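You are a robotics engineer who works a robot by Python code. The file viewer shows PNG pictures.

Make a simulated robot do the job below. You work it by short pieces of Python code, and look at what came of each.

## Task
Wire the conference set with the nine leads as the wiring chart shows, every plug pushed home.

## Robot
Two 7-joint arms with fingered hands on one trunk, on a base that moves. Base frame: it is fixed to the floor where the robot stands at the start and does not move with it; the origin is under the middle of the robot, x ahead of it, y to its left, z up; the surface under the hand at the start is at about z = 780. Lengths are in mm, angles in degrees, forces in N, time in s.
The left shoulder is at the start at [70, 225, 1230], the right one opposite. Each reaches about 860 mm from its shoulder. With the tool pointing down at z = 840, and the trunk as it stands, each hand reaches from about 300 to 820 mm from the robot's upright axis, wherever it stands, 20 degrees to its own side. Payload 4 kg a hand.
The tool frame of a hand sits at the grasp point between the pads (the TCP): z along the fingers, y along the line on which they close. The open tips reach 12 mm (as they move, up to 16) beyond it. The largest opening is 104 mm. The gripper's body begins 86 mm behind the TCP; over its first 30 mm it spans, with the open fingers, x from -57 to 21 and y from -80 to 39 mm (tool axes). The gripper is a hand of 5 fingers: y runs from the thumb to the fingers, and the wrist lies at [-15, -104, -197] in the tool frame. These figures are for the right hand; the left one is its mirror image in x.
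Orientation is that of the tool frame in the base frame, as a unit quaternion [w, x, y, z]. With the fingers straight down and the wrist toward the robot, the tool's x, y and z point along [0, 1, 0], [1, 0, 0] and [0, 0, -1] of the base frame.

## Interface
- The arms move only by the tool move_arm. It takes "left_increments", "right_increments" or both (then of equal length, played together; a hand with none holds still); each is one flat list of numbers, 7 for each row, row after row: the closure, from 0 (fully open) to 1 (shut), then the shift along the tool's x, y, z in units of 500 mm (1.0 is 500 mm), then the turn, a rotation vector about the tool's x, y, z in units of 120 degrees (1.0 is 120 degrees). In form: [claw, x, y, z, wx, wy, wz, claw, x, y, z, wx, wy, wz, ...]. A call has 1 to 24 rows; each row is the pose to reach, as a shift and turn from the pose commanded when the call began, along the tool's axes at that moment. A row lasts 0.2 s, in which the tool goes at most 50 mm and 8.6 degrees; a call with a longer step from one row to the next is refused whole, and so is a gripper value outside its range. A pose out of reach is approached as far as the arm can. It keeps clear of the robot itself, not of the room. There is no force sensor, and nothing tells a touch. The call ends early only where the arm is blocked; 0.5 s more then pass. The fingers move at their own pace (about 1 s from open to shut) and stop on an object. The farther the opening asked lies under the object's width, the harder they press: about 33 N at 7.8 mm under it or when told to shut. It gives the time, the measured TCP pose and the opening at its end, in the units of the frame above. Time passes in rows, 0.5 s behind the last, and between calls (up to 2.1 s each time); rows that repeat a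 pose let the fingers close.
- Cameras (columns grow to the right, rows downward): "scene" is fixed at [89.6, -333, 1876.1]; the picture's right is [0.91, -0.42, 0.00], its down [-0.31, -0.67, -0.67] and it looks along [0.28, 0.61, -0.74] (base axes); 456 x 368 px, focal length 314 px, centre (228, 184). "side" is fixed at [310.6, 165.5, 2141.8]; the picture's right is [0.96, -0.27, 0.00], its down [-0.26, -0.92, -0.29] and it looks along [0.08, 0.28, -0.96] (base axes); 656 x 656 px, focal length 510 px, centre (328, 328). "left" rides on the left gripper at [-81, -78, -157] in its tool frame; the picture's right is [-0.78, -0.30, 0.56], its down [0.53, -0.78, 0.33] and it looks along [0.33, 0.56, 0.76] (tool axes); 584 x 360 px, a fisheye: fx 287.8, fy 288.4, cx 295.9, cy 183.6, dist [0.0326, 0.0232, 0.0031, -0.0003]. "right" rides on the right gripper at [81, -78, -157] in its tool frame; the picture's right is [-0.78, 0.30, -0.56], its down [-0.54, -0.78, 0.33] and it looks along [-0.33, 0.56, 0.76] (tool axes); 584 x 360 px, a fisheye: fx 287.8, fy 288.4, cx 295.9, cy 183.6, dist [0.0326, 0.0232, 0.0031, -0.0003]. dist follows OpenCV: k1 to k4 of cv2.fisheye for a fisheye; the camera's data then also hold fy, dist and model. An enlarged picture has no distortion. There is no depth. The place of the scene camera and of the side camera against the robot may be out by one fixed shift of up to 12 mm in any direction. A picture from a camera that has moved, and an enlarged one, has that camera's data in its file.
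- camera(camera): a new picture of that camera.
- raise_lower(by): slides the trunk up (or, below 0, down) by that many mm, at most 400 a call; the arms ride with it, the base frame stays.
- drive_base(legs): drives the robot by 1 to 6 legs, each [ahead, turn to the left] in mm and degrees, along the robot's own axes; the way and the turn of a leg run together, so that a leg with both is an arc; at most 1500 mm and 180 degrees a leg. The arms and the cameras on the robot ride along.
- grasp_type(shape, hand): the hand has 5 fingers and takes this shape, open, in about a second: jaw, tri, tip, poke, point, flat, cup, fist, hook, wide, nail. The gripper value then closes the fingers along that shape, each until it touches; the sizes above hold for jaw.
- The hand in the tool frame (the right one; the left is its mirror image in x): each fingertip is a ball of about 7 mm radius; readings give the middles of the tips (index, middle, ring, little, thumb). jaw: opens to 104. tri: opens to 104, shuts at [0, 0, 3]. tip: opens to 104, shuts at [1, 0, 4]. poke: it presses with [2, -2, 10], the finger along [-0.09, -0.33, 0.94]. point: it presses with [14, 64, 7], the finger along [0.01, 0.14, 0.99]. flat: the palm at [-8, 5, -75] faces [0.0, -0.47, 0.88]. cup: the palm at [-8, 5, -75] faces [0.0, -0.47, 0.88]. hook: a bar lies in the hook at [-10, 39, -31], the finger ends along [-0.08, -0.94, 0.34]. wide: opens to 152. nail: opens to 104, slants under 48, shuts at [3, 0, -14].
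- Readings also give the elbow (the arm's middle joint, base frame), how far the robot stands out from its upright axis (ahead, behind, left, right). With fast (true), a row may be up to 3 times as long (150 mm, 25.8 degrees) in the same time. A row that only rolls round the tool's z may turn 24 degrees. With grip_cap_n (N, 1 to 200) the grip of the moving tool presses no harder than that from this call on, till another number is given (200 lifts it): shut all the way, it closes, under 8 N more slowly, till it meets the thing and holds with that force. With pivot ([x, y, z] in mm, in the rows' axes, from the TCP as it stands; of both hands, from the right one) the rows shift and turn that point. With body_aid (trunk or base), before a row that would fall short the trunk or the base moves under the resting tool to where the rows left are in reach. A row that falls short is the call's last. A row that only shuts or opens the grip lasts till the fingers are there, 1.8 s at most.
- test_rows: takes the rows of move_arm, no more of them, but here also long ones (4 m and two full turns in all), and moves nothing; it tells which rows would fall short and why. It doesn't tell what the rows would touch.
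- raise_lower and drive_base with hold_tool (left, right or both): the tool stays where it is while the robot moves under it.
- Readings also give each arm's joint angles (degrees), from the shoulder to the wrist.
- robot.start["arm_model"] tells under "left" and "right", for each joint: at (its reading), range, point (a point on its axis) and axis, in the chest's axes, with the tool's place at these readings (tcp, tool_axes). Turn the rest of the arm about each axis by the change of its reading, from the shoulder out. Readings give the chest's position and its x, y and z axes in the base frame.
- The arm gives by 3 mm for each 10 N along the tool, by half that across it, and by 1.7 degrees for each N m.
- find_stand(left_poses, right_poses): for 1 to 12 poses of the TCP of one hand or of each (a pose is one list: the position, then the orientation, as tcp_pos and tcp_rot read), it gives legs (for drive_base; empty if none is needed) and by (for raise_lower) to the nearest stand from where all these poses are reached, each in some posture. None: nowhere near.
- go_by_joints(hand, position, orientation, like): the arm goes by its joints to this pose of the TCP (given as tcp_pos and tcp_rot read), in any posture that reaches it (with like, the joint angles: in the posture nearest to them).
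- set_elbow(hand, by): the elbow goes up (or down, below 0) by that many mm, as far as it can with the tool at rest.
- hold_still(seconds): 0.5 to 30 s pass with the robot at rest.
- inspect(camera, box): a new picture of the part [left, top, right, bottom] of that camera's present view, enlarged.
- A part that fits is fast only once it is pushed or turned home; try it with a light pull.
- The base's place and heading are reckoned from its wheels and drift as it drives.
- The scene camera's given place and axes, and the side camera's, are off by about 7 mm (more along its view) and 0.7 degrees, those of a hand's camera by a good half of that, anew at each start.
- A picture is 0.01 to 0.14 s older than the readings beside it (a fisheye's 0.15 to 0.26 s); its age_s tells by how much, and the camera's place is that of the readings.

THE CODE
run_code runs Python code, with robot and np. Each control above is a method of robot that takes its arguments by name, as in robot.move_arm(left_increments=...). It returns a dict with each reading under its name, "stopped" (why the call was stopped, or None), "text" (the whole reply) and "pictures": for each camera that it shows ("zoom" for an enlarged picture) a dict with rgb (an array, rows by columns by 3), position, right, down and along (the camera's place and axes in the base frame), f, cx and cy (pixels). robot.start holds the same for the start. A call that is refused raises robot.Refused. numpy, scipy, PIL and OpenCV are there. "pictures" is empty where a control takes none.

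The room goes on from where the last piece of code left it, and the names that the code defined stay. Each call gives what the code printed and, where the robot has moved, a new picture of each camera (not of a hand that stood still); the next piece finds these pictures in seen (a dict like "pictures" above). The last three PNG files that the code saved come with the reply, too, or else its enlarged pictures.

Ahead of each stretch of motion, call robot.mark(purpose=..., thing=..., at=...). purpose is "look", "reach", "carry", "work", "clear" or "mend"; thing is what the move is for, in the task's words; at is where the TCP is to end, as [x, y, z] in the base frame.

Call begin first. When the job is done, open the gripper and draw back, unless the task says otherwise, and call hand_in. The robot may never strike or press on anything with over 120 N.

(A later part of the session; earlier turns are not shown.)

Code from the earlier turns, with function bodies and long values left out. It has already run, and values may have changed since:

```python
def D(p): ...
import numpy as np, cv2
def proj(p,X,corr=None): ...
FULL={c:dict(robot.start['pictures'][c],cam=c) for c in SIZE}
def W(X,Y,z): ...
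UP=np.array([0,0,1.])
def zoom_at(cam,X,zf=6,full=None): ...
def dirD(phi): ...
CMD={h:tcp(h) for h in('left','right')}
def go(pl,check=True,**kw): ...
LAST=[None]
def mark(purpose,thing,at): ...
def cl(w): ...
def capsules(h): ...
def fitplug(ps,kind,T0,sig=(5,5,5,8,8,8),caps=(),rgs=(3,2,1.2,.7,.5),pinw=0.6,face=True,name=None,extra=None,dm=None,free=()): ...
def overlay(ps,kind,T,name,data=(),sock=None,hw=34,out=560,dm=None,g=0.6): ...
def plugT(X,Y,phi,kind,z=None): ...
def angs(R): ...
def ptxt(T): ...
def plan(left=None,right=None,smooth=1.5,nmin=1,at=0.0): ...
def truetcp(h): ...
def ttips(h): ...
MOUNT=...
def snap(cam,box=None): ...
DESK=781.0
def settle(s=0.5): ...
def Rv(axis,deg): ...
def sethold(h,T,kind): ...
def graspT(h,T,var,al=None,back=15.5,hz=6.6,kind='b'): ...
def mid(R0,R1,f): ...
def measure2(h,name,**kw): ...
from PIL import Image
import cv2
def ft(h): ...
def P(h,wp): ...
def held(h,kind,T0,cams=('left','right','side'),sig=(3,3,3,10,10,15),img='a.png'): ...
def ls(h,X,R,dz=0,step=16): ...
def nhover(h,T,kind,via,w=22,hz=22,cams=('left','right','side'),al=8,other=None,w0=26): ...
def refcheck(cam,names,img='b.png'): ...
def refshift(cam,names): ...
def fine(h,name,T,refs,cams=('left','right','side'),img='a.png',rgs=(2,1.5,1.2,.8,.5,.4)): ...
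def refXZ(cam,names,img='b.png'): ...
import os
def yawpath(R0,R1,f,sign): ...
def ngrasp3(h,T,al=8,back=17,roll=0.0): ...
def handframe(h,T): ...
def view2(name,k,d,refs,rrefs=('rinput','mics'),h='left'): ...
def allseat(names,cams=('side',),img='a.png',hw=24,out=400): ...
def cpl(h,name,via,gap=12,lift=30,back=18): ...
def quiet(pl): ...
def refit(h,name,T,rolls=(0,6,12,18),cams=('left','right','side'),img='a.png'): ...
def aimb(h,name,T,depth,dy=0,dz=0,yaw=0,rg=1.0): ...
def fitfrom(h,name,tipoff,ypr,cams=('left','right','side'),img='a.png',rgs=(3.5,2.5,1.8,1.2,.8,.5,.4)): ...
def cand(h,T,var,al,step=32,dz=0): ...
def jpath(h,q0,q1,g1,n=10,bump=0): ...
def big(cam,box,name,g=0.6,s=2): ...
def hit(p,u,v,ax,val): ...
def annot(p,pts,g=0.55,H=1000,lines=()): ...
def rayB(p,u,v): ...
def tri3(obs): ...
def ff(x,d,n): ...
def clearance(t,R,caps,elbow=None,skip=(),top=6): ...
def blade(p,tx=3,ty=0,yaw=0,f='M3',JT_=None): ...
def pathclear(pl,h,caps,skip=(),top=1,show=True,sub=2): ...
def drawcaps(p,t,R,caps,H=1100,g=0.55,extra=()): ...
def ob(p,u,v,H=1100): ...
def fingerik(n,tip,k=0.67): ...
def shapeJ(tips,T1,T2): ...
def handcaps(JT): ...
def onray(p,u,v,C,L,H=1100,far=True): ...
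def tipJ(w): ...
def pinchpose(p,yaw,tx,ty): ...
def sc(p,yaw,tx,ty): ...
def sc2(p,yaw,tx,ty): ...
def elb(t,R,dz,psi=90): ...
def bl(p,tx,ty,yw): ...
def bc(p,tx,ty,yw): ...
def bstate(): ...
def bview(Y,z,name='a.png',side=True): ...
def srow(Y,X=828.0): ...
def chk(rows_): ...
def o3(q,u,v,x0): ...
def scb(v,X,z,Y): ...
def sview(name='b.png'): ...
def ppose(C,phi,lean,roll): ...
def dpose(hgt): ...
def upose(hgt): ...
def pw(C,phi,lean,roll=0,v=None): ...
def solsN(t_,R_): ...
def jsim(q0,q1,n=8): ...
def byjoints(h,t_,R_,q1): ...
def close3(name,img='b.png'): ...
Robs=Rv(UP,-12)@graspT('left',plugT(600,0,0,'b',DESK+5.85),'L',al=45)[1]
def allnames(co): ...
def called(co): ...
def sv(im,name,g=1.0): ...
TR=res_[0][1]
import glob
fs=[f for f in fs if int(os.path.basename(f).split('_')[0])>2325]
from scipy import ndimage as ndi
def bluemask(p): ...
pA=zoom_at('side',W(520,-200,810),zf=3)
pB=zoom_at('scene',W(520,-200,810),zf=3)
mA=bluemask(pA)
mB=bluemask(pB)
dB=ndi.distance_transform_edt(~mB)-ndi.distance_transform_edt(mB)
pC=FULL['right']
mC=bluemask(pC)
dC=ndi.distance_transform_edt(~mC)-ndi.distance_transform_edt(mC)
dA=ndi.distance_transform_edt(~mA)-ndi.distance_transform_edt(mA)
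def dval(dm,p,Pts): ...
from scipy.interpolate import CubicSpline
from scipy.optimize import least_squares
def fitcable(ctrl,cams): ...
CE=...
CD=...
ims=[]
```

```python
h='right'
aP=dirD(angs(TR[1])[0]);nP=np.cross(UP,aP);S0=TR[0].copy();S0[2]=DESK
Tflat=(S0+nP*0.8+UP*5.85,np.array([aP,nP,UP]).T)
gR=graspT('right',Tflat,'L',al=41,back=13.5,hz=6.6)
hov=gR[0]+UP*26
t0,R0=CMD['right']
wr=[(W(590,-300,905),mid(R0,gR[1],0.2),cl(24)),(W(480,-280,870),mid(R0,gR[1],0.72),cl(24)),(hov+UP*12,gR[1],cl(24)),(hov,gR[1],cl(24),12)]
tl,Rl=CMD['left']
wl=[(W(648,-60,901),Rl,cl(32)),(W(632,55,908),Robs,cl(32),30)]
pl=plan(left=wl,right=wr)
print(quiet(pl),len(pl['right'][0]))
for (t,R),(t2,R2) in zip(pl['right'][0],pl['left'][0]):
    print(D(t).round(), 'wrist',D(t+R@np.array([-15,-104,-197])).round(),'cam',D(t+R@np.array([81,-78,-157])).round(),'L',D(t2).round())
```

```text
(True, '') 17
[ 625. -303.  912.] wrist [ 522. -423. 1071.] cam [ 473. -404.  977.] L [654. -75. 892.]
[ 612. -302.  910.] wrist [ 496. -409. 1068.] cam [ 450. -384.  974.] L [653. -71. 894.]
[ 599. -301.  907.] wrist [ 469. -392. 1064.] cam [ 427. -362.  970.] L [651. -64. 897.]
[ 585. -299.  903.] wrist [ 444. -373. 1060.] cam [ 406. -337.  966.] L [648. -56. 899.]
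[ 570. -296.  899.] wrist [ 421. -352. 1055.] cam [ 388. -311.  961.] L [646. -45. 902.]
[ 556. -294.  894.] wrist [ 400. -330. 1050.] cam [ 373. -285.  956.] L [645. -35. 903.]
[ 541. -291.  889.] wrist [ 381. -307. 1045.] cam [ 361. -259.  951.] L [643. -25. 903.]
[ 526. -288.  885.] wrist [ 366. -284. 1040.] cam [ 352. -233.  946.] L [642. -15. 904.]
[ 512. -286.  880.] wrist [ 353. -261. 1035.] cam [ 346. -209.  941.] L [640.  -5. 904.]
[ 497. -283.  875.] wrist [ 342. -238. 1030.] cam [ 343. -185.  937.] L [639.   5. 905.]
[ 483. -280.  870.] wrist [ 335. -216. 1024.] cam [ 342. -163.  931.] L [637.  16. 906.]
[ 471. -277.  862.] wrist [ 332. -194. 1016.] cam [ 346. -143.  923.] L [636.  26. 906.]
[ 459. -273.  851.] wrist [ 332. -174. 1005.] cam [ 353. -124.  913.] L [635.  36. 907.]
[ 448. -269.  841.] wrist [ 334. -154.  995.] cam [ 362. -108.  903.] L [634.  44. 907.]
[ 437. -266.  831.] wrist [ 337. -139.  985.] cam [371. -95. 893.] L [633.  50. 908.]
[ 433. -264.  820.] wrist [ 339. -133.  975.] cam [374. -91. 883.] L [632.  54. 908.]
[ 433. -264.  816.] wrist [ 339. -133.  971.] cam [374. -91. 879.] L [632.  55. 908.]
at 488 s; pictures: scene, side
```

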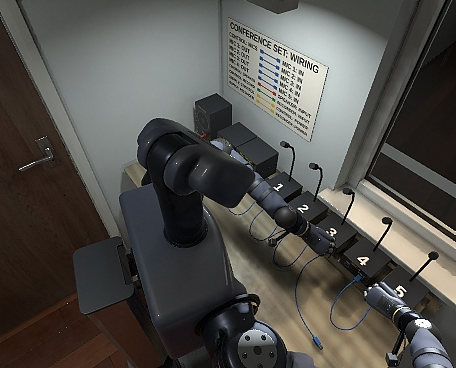

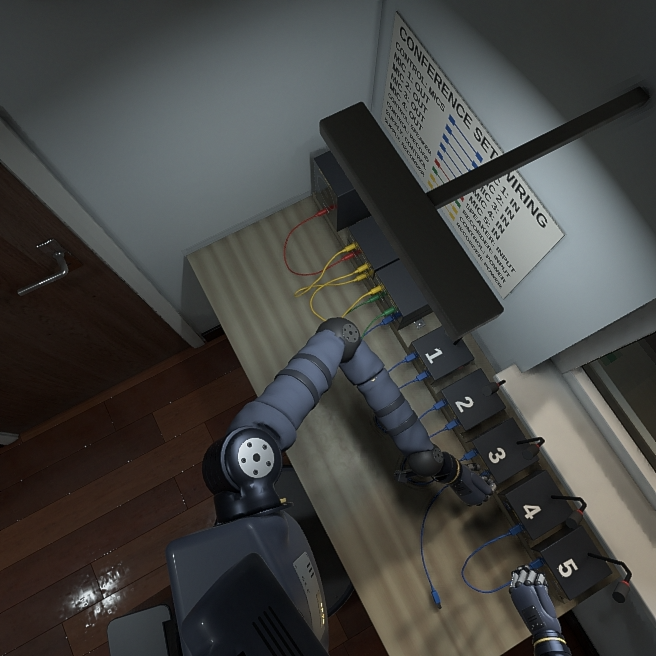

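```python
mark('reach','last blue plug (MIC 4 IN)',hov)
go(pl,grip_cap_n=16)
settle()
T=held('right','b',TR,sig=(3,3,0.7,2,2,10),cams=('right','side','scene'))
def inpl(h='right'): return [np.round([ (x-S0)@aP,(x-S0)@nP,x[2]-DESK],1).tolist() for x in ttips(h)]
print(inpl(),np.round([(T[0]-S0)@aP,(T[0]-S0)@nP],2),ft('right'))
```

```text
left tcp [631.6  55.2 906.6] off cmd [-0.38, 0.18, -1.4] 0.41 deg w 30.6 q [57, 65, -98, 112, 9, -7, -2] elb [ 418  434 1209] chest z 1295.7 t 492.0
right tcp [ 433.4 -265.4  816.2] off cmd [0.19, -1.13, -0.21] 0.39 deg w 24.8 q [42, 26, -105, 108, -6, -112, 74] elb [ 292 -423 1066] chest z 1295.7 t 492.0
shoulder [428.63, -278.38, 786.41] yaw/pitch/roll [-99.5, -0.7, 88.3] [0.4 0.6 0.3 0.9 0.4 0.4] [('right', 134, 0.08), ('side', 31, 0.11)]
tips in plug [[-11.9, 27.5, -22.3], [-11.9, 25.7, 17.2]]
[[-11.7, 22.1, 32.4], [-11.9, -17.4, 31.7]] [-0.2 -0.9] (array([-0.2, 19.4,  4.1]), array([  0.2, -20.1,   2.4]), 39.5, 24.8)
at 493 s; pictures: scene, right, left, side, a.png
```

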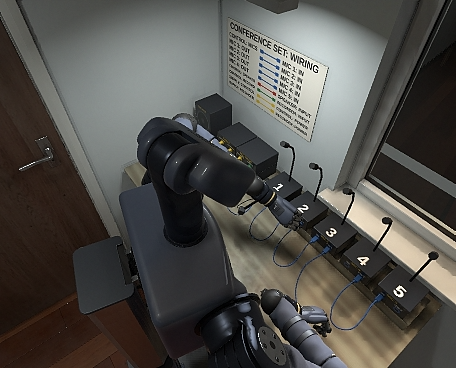

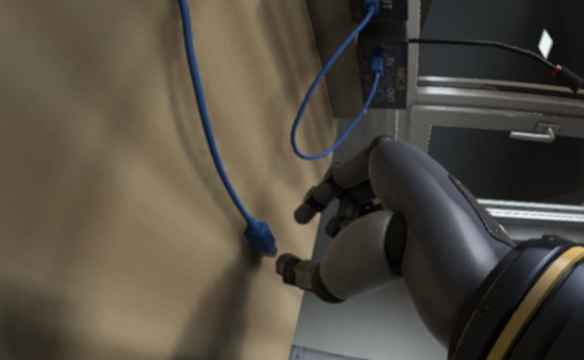

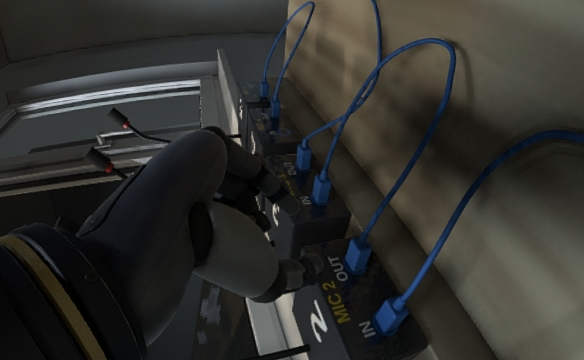

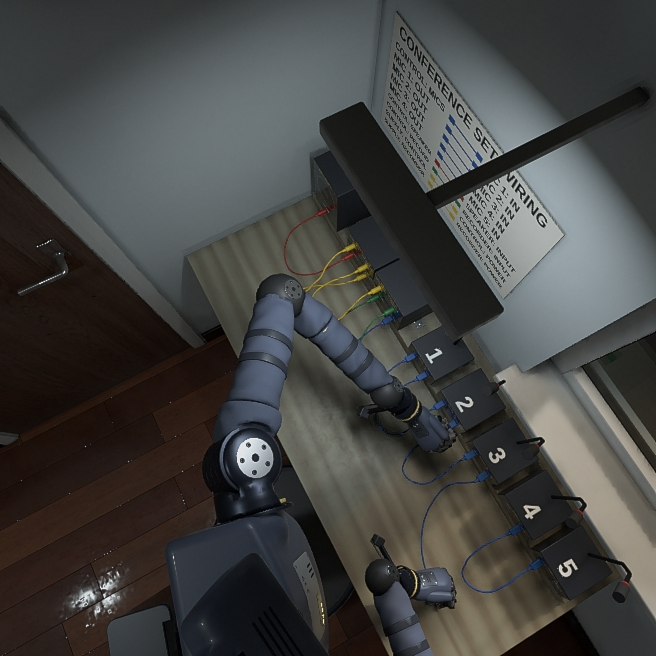

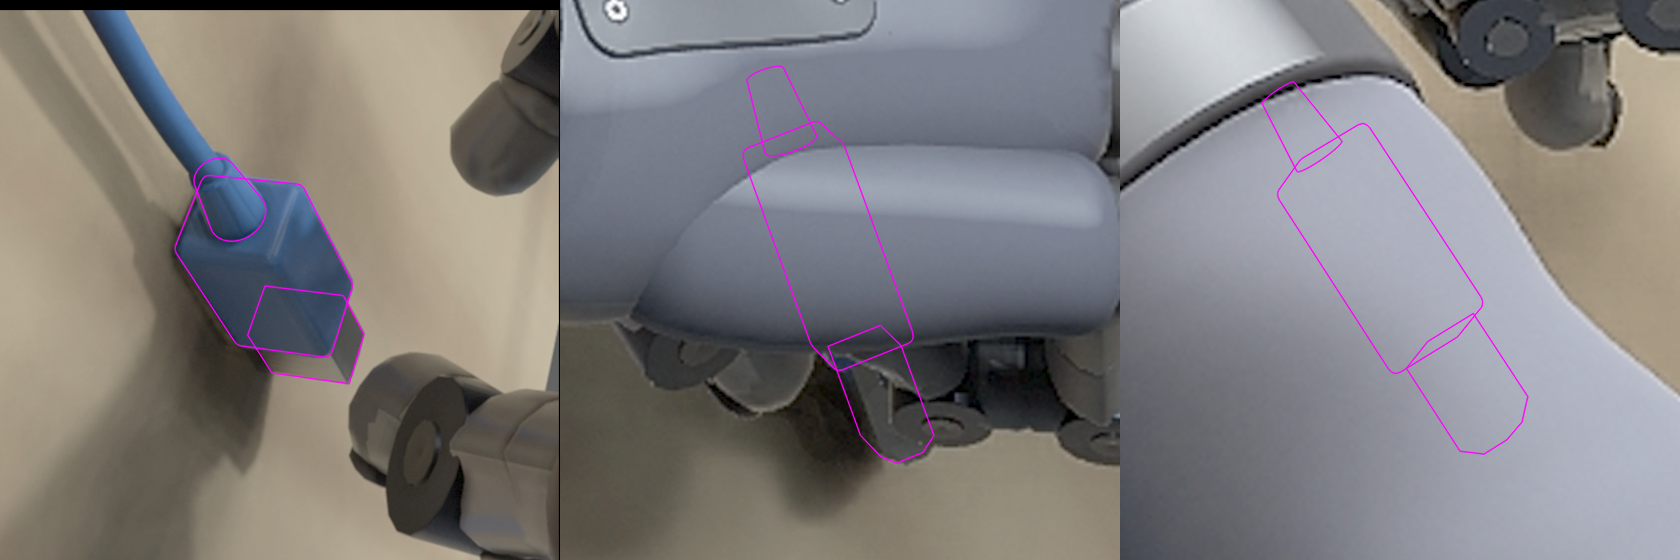

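```python
t0,R0=CMD['right']
def thumbto(n_,z_,a_=-1.0): return (t0+nP*(n_+17.0)+UP*(z_-32.5)+aP*a_,R0,cl(24))
wp=[thumbto(-17,21),thumbto(-16.5,12.3),thumbto(-13.2,12),thumbto(-9.5,14.2),thumbto(-5.5,16.3),thumbto(-1.5,17.7),thumbto(2.5,18.5),thumbto(4.5,18.9)]
print(quiet(P('right',wp)))
mark('work','last blue plug (tip it flat)',wp[-1][0])
go(P('right',wp))
FULL['right']=snap('right')
print(inpl())
p=zoom_at('right',S0-aP*10+nP*10+UP*6);sv(p['rgb'],'a.png',0.7)
```

```text
(True, '')
right tcp [ 455.7 -268.7  801.8] off cmd [1.04, -1.93, -1.01] 0.25 deg w 24.8 q [43, 25, -104, 103, -5, -107, 74] elb [ 299 -421 1064] chest z 1294.6 t 494.5
[[-11.9, 44.7, 17.7], [-12.0, 5.1, 17.2]]
at 495 s; pictures: scene, right, side, a.png
```

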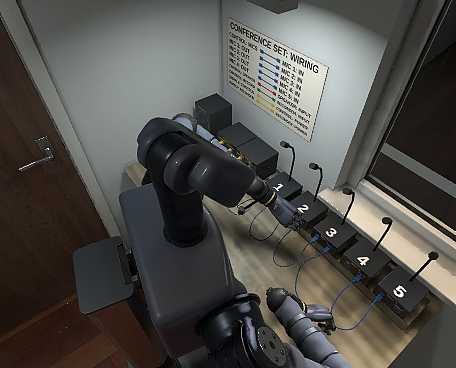

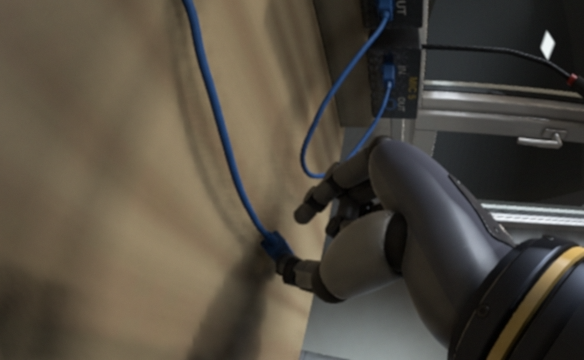

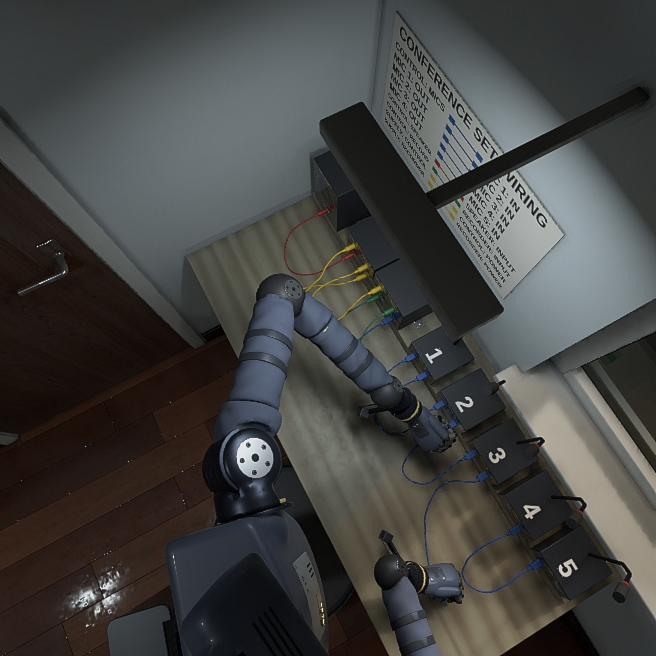

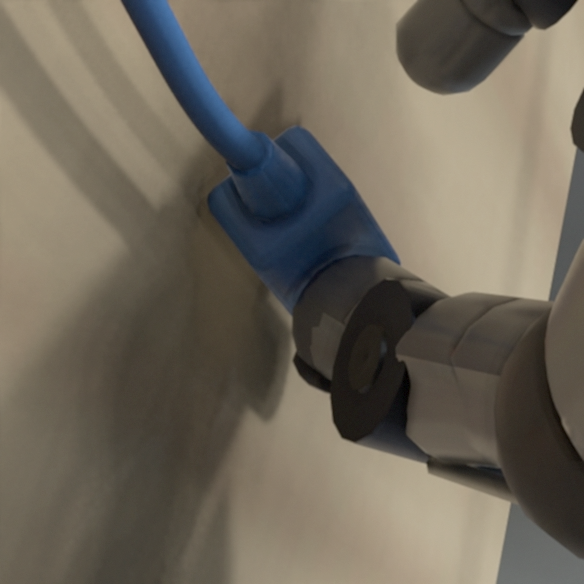

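```python
ps=[p];p['sn']=0.3
res_=[]
for roll in (20,35,50,65):
  for n_ in (12,17):
    Rr=Rv(aP,roll)@np.array([aP,nP,UP]).T
    zc=7.17*abs(np.sin(np.radians(roll)))+5.85*abs(np.cos(np.radians(roll)))-1.2
    Tq,sd,info=fitplug(ps,'b',(S0+nP*n_+UP*zc,Rr),sig=(3,3,1,15,2,10),face=False,caps=capsules('right'),rgs=(4,3,2,1.2,.7,.5))
    print(roll,n_,ptxt(Tq),np.round([(Tq[0]-S0)@aP,(Tq[0]-S0)@nP],1),info);res_.append((sum(i[1] for i in info),Tq))
res_.sort(key=lambda r_:-r_[0]);T=res_[0][1];overlay(ps,'b',T,'a.png');print([np.round(T[1].T@(x-T[0]),1).tolist() for x in ttips('right')])
```

```text
20 12 shoulder [443.2, -279.86, 788.68] yaw/pitch/roll [-96.8, 1.6, 36.5] [-1.1 13.7] [('right', 69, 0.07)]
20 17 shoulder [443.92, -281.61, 787.65] yaw/pitch/roll [-96.7, 1.0, 35.4] [ 0.5 14.7] [('right', 69, 0.08)]
35 12 shoulder [442.74, -278.92, 789.35] yaw/pitch/roll [-97.2, 2.1, 37.1] [-2.  13.1] [('right', 69, 0.05)]
35 17 shoulder [443.79, -281.38, 787.89] yaw/pitch/roll [-96.9, 1.4, 35.7] [ 0.3 14.5] [('right', 70, 0.07)]
50 12 shoulder [442.49, -278.48, 789.68] yaw/pitch/roll [-97.5, 2.5, 37.4] [-2.4 12.8] [('right', 68, 0.06)]
50 17 shoulder [444.83, -282.28, 788.27] yaw/pitch/roll [-95.0, 3.8, 44.3] [ 1.  15.7] [('right', 69, 0.11)]
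65 12 shoulder [442.58, -278.38, 789.92] yaw/pitch/roll [-97.1, 3.0, 38.8] [-2.5 12.8] [('right', 68, 0.03)]
65 17 shoulder [444.98, -283.03, 788.05] yaw/pitch/roll [-95.5, 4.4, 45.0] [ 1.7 16. ] [('right', 70, 0.11)]
[[-10.6, 31.4, -8.9], [-12.4, -1.0, 13.7]]
at 495 s; pictures: a.png
```

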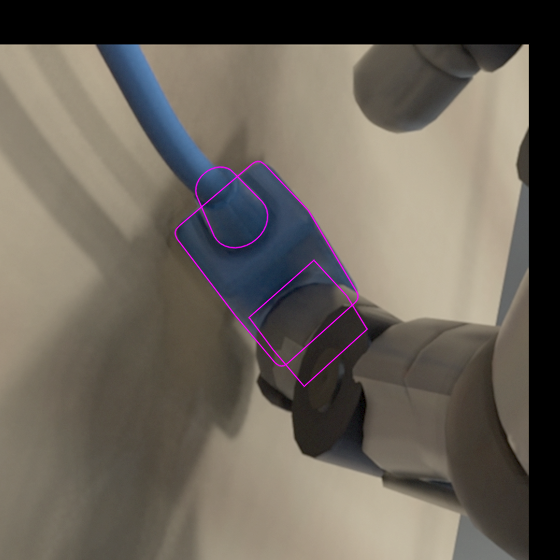

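```python
t0,R0=CMD['right']
wp=[(t0+nP*4-UP*0.3,R0,cl(24)),(t0+nP*8-UP*0.6,R0,cl(24)),(t0+nP*11-UP*0.8,R0,cl(24))]
mark('work','last blue plug (tip it flat)',wp[-1][0])
go(P('right',wp))
def rollfit(rolls=(0,15,30),ns=(18,23),img='a.png'):
    FULL['right']=snap('right')
    p=zoom_at('right',S0-aP*10+nP*np.mean(ns)+UP*6);p['sn']=0.3;ps=[p];res_=[]
    for roll in rolls:
      for n_ in ns:
        Rr=Rv(UP,2)@Rv(aP,roll)@np.array([aP,nP,UP]).T
        zc=7.17*abs(np.sin(np.radians(roll)))+5.85*abs(np.cos(np.radians(roll)))-1.2
        Tq,sd,info=fitplug(ps,'b',(S0+nP*n_+UP*zc,Rr),sig=(3,3,1,15,2,10),face=False,caps=capsules('right'),rgs=(4,3,2,1.2,.7,.5))
        print(roll,n_,ptxt(Tq),np.round([(Tq[0]-S0)@aP,(Tq[0]-S0)@nP],1),info);res_.append((sum(i[1]*(1-i[2]) for i in info),Tq))
    res_.sort(key=lambda r_:-r_[0]);T=res_[0][1];overlay(ps,'b',T,img);print(ptxt(T),[np.round(T[1].T@(x-T[0]),1).tolist() for x in ttips('right')],inpl());return T
T=rollfit()
```

```text
right tcp [ 467.2 -269.4  802.4] off cmd [1.72, -0.81, 0.39] 0.25 deg w 24.7 q [43, 24, -103, 102, -4, -106, 73] elb [ 301 -421 1066] chest z 1294.6 t 495.6
0 18 shoulder [451.29, -279.77, 785.64] yaw/pitch/roll [-93.9, -0.4, 0.2] [-2.5 21.6] [('right', 81, 0.05)]
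0 23 shoulder [451.42, -279.94, 785.51] yaw/pitch/roll [-93.8, -0.5, -0.1] [-2.4 21.8] [('right', 83, 0.06)]
15 18 shoulder [451.0, -278.98, 786.28] yaw/pitch/roll [-93.9, -0.1, 0.5] [-3.2 21.2] [('right', 82, 0.05)]
15 23 shoulder [451.25, -279.55, 785.89] yaw/pitch/roll [-93.9, -0.2, 0.3] [-2.7 21.6] [('right', 81, 0.04)]
30 18 shoulder [450.0, -278.75, 787.4] yaw/pitch/roll [-96.2, 2.2, 3.7] [-3.3 20.2] [('right', 75, 0.08)]
30 23 shoulder [450.63, -279.97, 786.66] yaw/pitch/roll [-96.0, 2.2, 71.6] [-2.2 21. ] [('right', 68, 0.05)]
shoulder [451.42, -279.94, 785.51] yaw/pitch/roll [-93.8, -0.5, -0.1] [[-7.5, 35.2, 13.8], [-9.6, -4.3, 13.7]] [[-13.1, 56.2, 18.3], [-11.4, 16.7, 18.3]]
at 496 s; pictures: scene, right, side, a.png
```

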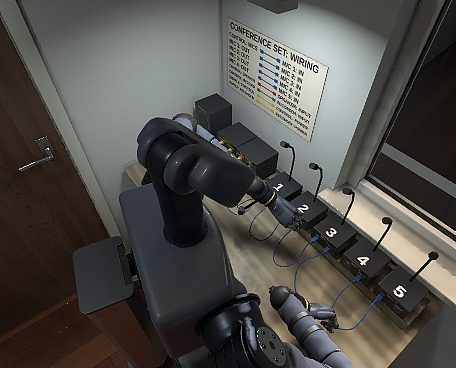

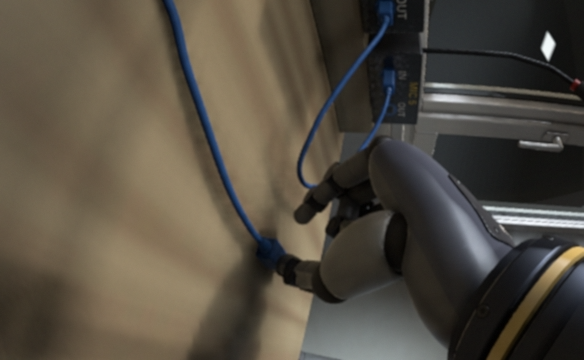

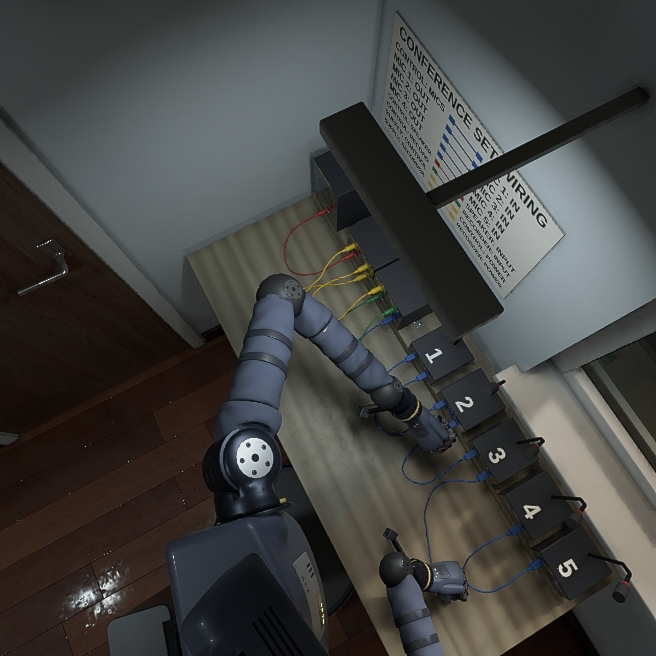

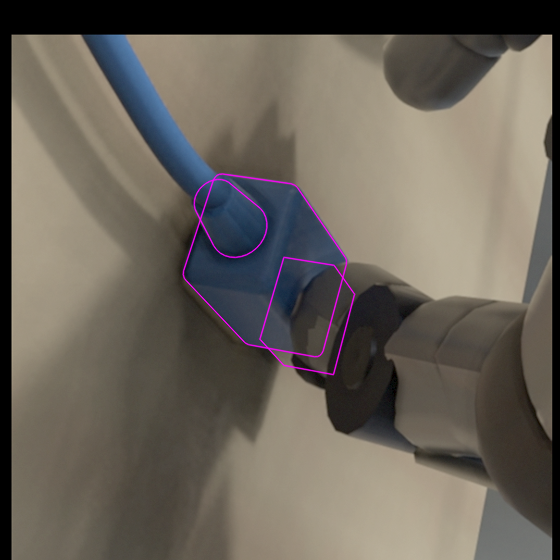

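```python
t0,R0=CMD['right']
wp=[(t0+UP*2.5,R0,cl(24)),(t0+UP*3-T[1][:,0]*4-T[1][:,1]*2,R0,cl(24))]
mark('reach','last blue plug (MIC 4 IN)',wp[-1][0])
go(P('right',wp))
T=rollfit(rolls=(0,-15,15),ns=(20,))
```

```text
right tcp [ 465.8 -266.7  805.5] off cmd [2.0, -2.25, 0.45] 0.27 deg w 27.0 q [43, 24, -103, 102, -5, -107, 73] elb [ 304 -418 1065] chest z 1294.6 t 496.4
0 20 shoulder [451.76, -279.71, 786.24] yaw/pitch/roll [-92.8, -0.1, -0.2] [-2.6 22.1] [('right', 84, 0.07)]
-15 20 shoulder [451.67, -279.22, 786.53] yaw/pitch/roll [-92.6, -0.2, -0.3] [-3.1 21.9] [('right', 84, 0.06)]
15 20 shoulder [451.54, -278.87, 786.78] yaw/pitch/roll [-92.6, -0.1, -0.1] [-3.4 21.8] [('right', 84, 0.05)]
shoulder [451.54, -278.87, 786.78] yaw/pitch/roll [-92.6, -0.1, -0.1] [[-8.2, 33.7, 15.7], [-12.7, -5.4, 15.3]] [[-15.5, 54.3, 21.5], [-15.4, 15.0, 21.2]]
at 496 s; pictures: scene, side, a.png
```

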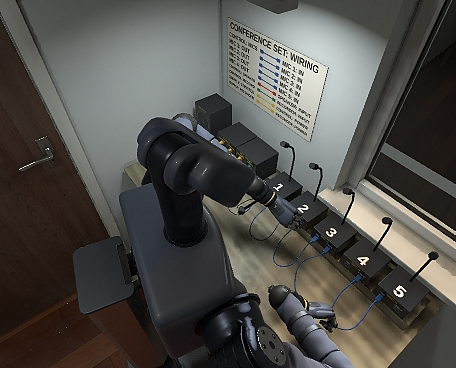

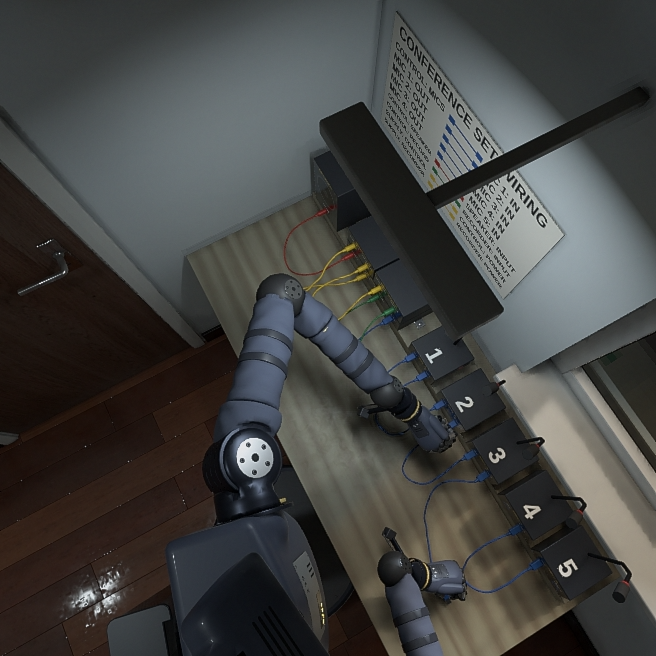

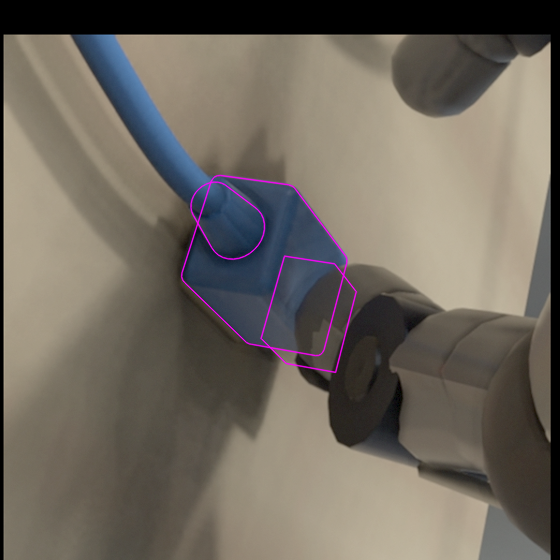

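```python
h='right'
T=plugT(451.8,-280.5,-92.8,'b',DESK+5.85)
g=graspT(h,T,'L',al=43,back=16,hz=6.6)
t,R=truetcp(h);off_=CMD[h][0]-t;print(D(off_).round(1),D(g[0]).round(1))
tgt=g[0]+off_
wp=[(tgt+UP*16+T[1][:,1]*5,mid(CMD[h][1],g[1],.7),cl(28)),(tgt+UP*11,g[1],cl(28)),(tgt+UP*3,g[1],cl(28)),(tgt,g[1],cl(28))]
print(quiet(P(h,wp)))
mark('reach','last blue plug (MIC 4 IN)',tgt)
go(P(h,wp),grip_cap_n=16)
FULL['right']=snap('right')
T=held(h,'b',(T[0]-UP*1.0,T[1]),sig=(3,3,0.7,2,2,8),cams=(h,'side'))
print(inpl())
```

```text
[-2.9  2.5  0.4] [ 452.6 -276.   790.4]
(True, '')
right tcp [ 452.3 -275.3  792.5] off cmd [2.64, -1.75, 1.7] 0.30 deg w 30.3 q [43, 26, -109, 103, -9, -104, 73] elb [ 299 -428 1068] chest z 1294.2 t 497.5
shoulder [451.76, -279.31, 784.37] yaw/pitch/roll [-91.8, -0.5, 0.9] [1.  0.4 0.5 0.9 0.4 0.7] [('right', 116, 0.08), ('side', 7, 0.2)]
tips in plug [[-2.1, 22.1, 4.2], [-3.0, -19.6, 5.6]]
[[-8.0, 43.6, 7.9], [-3.4, 2.1, 8.7]]
at 497 s; pictures: scene, right, side, a.png
```

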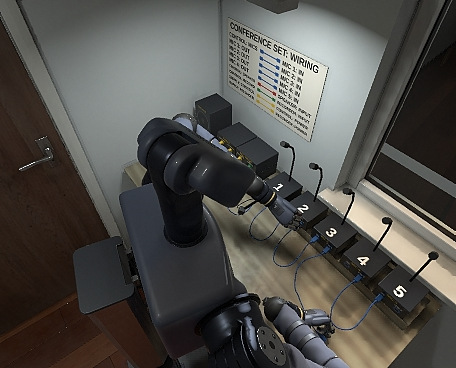

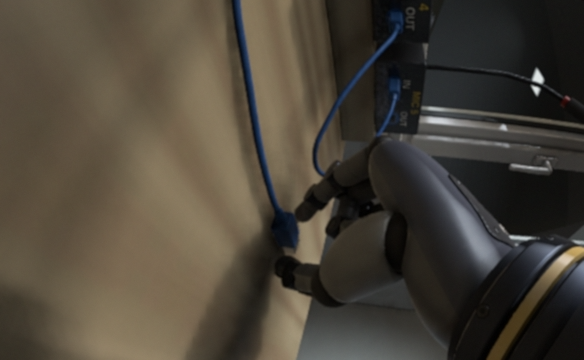

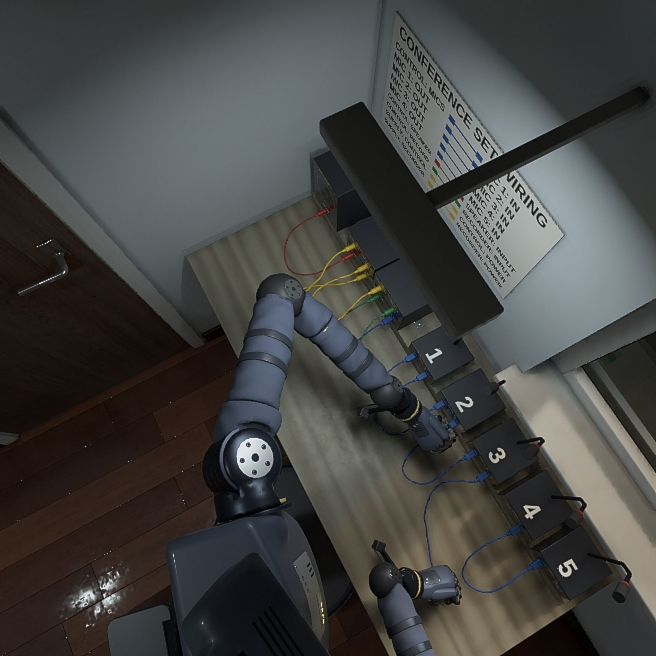

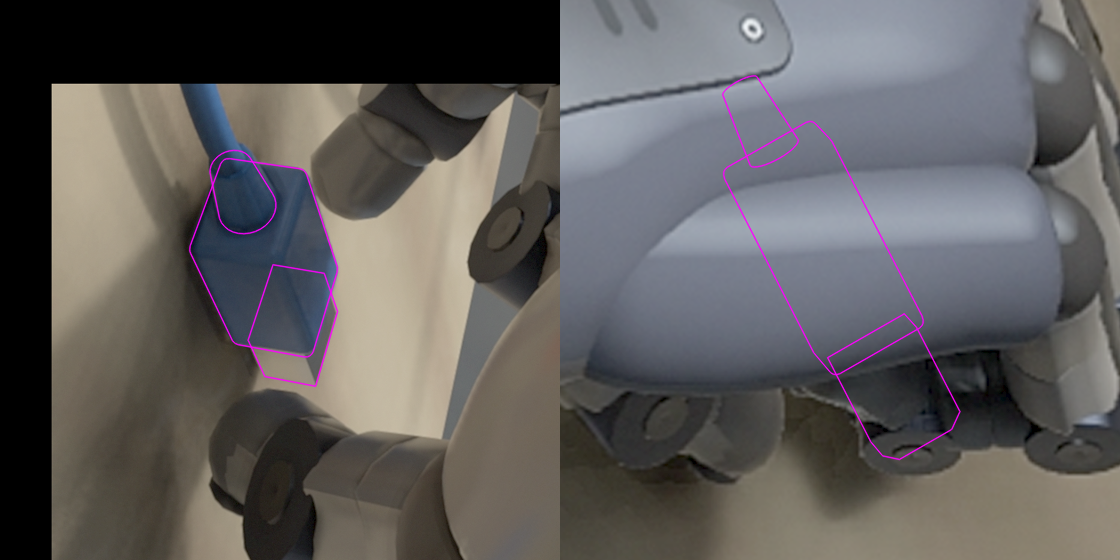

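```python
t0,R0=CMD[h]
a_=dirD(-92.3);n_=np.cross(UP,a_)
t1=t0-a_*13.2-n_*1.0-UP*3.2
mark('reach','last blue plug (MIC 4 IN)',t1)
go(P(h,[(t0-a_*9-n_*1-UP*1,R0,cl(28)),(t1,R0,cl(28)),(t1,R0,cl(28)),(t1,R0,1.0)]),grip_cap_n=16)
settle()
Th=held(h,'b',(T[0]+UP*1.2,T[1]),sig=(2,2,1,4,3,8),cams=(h,'side'))
print(ft(h),inpl())
```

```text
right tcp [ 451.1 -260.4  790.2] off cmd [1.88, -0.04, 2.6] 0.45 deg w 18.0 q [42, 24, -109, 102, -9, -105, 73] elb [ 302 -418 1062] chest z 1294.1 t 498.9
shoulder [451.07, -277.88, 786.55] yaw/pitch/roll [-91.9, -0.3, 1.7] [0.6 0.3 0.5 1.2 0.7 1. ] [('right', 55, 0.04), ('side', 19, 0.11)]
tips in plug [[-14.1, 16.0, -0.8], [-13.4, -12.0, 2.1]]
(array([ 0.3, 14.5,  6.1]), array([ -2.3, -13.5,   3.7]), 28.2, 2.4) [[-20.4, 35.2, 5.3], [-16.0, 7.4, 7.4]]
at 499 s; pictures: scene, right, side, a.png
```

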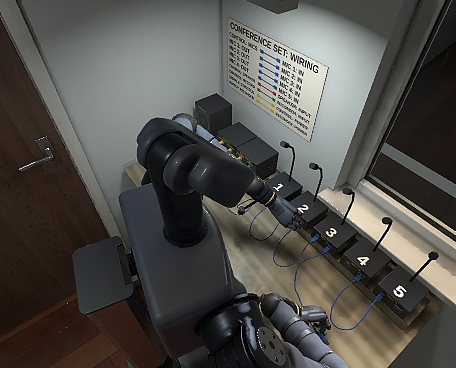

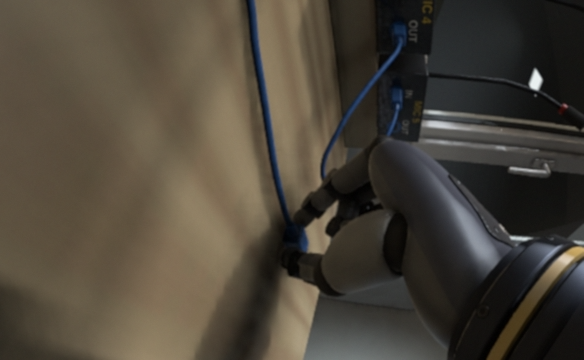

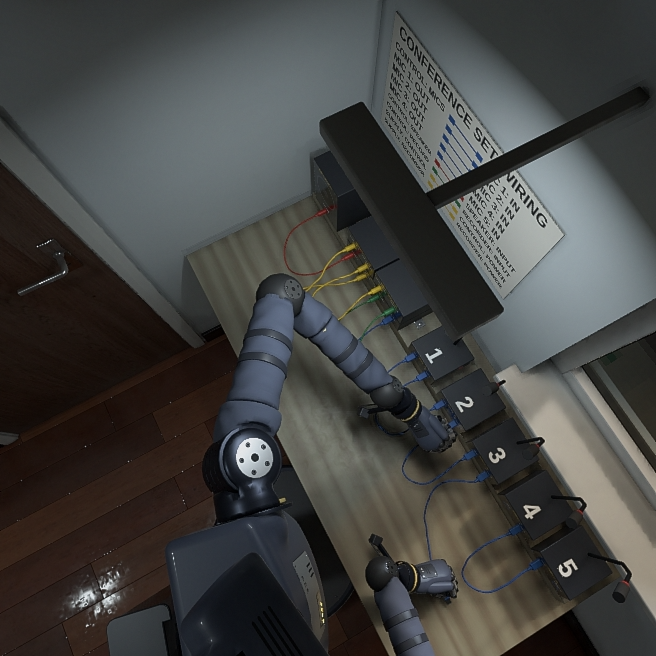

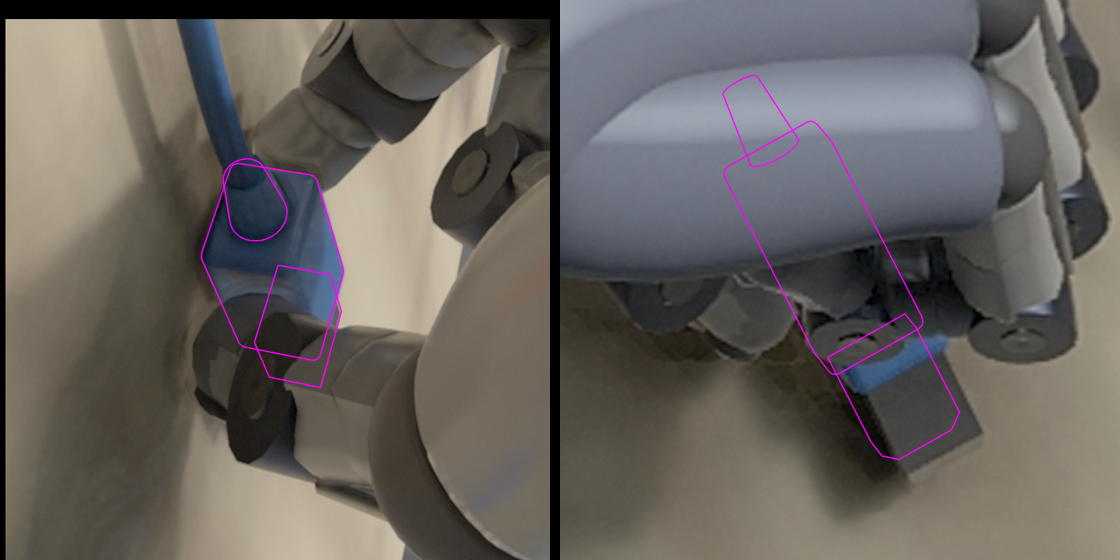

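```python
ps=[zoom_at(c,Th[0]-Th[1][:,0]*4) for c in ('right','side')]
for p in ps: p['sn']=1.0 if p['cam'] in MOUNT else 0.15
T0=(Th[0]+Th[1][:,0]*3.3+Th[1][:,1]*1.5,Th[1])
Tq,sd,info=fitplug(ps,'b',T0,sig=(2,2,0.7,3,2,5),face=False,caps=capsules('right'),rgs=(2.5,1.5,1.0,.7,.5))
print(ptxt(Tq),info,[np.round(Tq[1].T@(x-Tq[0]),1).tolist() for x in ttips(h)]);overlay(ps,'b',Tq,'a.png')
print(LAST[0]['text'][:1500])
```

```text
shoulder [451.9, -280.02, 786.48] yaw/pitch/roll [-90.0, -0.7, 1.6] [('right', 50, 0.05), ('side', 36, 0.18)] [[-15.7, 15.6, -0.8], [-15.9, -12.4, 2.0]]
clock: 499.4
left_tcp_pos: [603.6, 193.5, 906.8]
left_tcp_rot: [0.02, 0.923, -0.002, 0.385]
left_gripper_width: 30.6
left_shape: tip
left_fingertips: [[0.8, 24.4, 4.2], [8.6, -4.3, -46.5], [25.6, -7.1, -55.9], [35.8, -9.4, -61.9], [0.5, -23.7, 2.5]]
left_joint angles: [57.6, 65.3, -98.3, 112.2, 8.8, -7.4, -2.5]
left_elbow: [312.8, 516.1, 1209.4]
right_tcp_pos: [498.2, -153.9, 791.1]
right_tcp_rot: [0.3, 0.593, 0.716, -0.212]
right_gripper_width: 2.4
right_shape: tip
right_fingertips: [[0.3, 14.5, 6.1], [-8.8, -4.3, -46.4], [-24.5, -7.3, -55.5], [-35.7, -8.4, -61.4], [-2.3, -13.5, 3.7]]
right_joint angles: [42.5, 23.7, -108.6, 102.0, -9.1, -105.4, 72.8]
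right_elbow: [384.2, -339.5, 1063.4]
trunk travel left (down, up): [-790.0, 150.0]
robot x, y, heading: [113.8, -1.7, 0.1]
stands out: [510.0, 270.0, 588.0, 408.0]
chest position: [109.8, 0.2, 1294.2]
chest axes: [[1.0, 0.0, 0.0004], [0.0, 1.0, -0.0005], [-0.0004, 0.0005, 1.0]]
at 499 s; pictures: a.png
```

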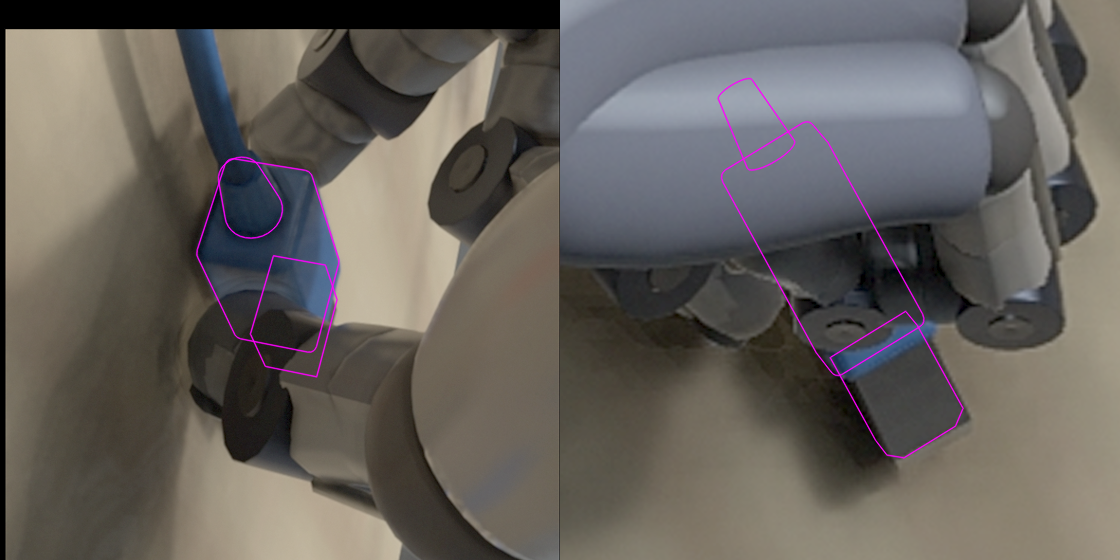

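```python
t0,R0=CMD[h]
mark('reach','last blue plug (MIC 4 IN)',t0+UP*2.5)
go(P(h,[(t0+UP*2.5,R0,1.0),(t0+UP*2.5,R0,1.0)]),grip_cap_n=17)
for c in ('right','side'): FULL[c]=snap(c)
ps=[zoom_at(c,Tq[0]-Tq[1][:,0]*4) for c in ('right','side')]
for p in ps: p['sn']=1.0 if p['cam'] in MOUNT else 0.15
T0=(Tq[0]+Tq[1][:,0]*0.8+Tq[1][:,1]*0.5,Tq[1])
Th,sd,info=fitplug(ps,'b',T0,sig=(2,2,1,4,3,6),face=False,caps=capsules('right'),rgs=(3.5,2.5,1.5,1.0,.7,.5))
print(ptxt(Th),info,[np.round(Th[1].T@(x-Th[0]),1).tolist() for x in ttips(h)],ft(h));overlay(ps,'b',Th,'a.png')
```

```text
right tcp [ 452.1 -260.4  791.8] off cmd [2.9, -0.07, 1.7] 0.76 deg w 5.6 q [43, 24, -109, 102, -9, -106, 73] elb [ 299 -415 1063] chest z 1294.1 t 500.3
shoulder [453.56, -280.3, 786.35] yaw/pitch/roll [-89.8, -1.3, -1.1] [('right', 46, 0.05), ('side', 25, 0.03)] [[-17.4, 12.0, -0.2], [-15.6, -11.2, 2.4]] (array([ 2.1, 12.3,  5.2]), array([ -2.5, -10.6,   3.8]), 23.4, 5.6)
at 500 s; pictures: scene, side, a.png
```

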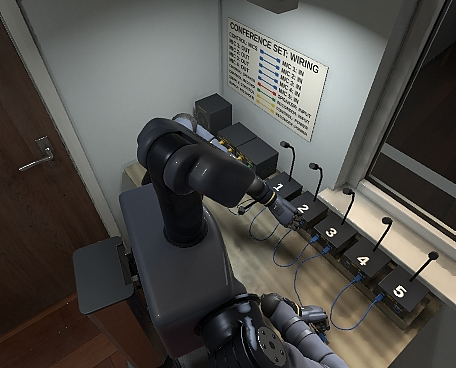

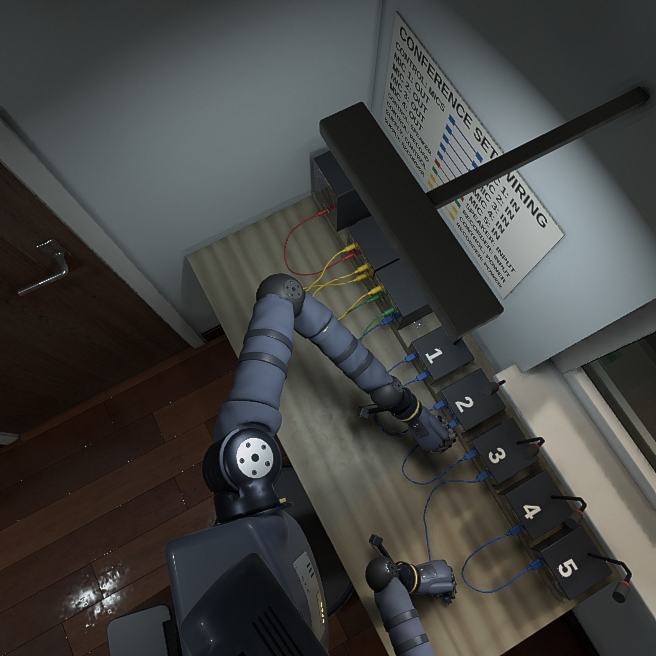

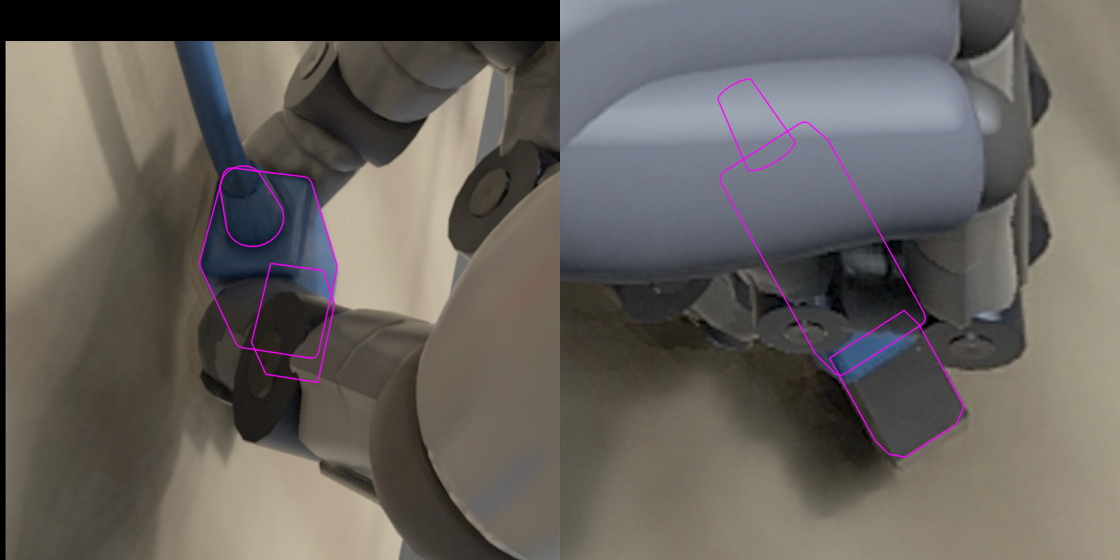

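```python
Th=(Th[0]+Th[1][:,0]*0.7,Th[1]);sethold(h,Th,'b')
wp=cpl(h,'m4in',[((475,-232,848),0.35),((545,-180,866),0.78)],gap=10)
pl=plan(**{h:wp});ok_=quiet(pl);print(ok_,[D(t).round().tolist() for t,R in pl[h][0]])
if ok_[0]:
    mark('carry','blue lead MIC 4 IN',wp[-1][0])
    go(pl,grip_cap_n=16)
    T=measure2(h,'m4in',sig=(3,3,3,8,5,6),rgs=(4,3,2,1.2,.7,.5))[0]
```

```text
(True, '') [[449.0, -260.0, 797.0], [450.0, -260.0, 814.0], [454.0, -255.0, 825.0], [460.0, -249.0, 832.0], [466.0, -242.0, 838.0], [472.0, -235.0, 845.0], [482.0, -227.0, 850.0], [495.0, -217.0, 853.0], [509.0, -207.0, 857.0], [523.0, -197.0, 860.0], [536.0, -187.0, 864.0], [556.0, -178.0, 864.0], [585.0, -170.0, 860.0], [611.0, -164.0, 857.0], [626.0, -163.0, 856.0], [631.0, -163.0, 856.0]]
right tcp [ 631.9 -165.8  858.6] off cmd [0.74, -3.21, 2.15] 0.29 deg w 3.9 q [69, 33, -115, 91, -37, -8, 54] elb [ 348 -475 1179] chest z 1292.9 t 504.0
left 1 [0.55, -0.16, -0.01, 0.02, 0.07, 0.01] | right 0 [-0.0, -0.0, 0.0, 0.0, -0.0, 0.0] | 
tip off socket (X,Y,z) [-13.38, -5.19, -0.55]  yaw/pitch/roll [-4.1, 0.8, 5.6] sd [0.3, 0.4, 0.7, 1.0, 0.3, 0.9] [('left', 111, 0.11), ('right', 42, 0.13), ('side', 29, 0.11)] [[0.7, 0.9, -0.9], [-0.2, -0.3, 0.6], [-0.0, -0.0, -0.0]]
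moved in hand [-0.5, -1.5, -1.7] [5.8, -0.7, -3.7] tips in plug [[-17.7, 12.0, 2.2], [-17.6, -13.2, 3.3]]
at 504 s; pictures: scene, right, side, a.png
```

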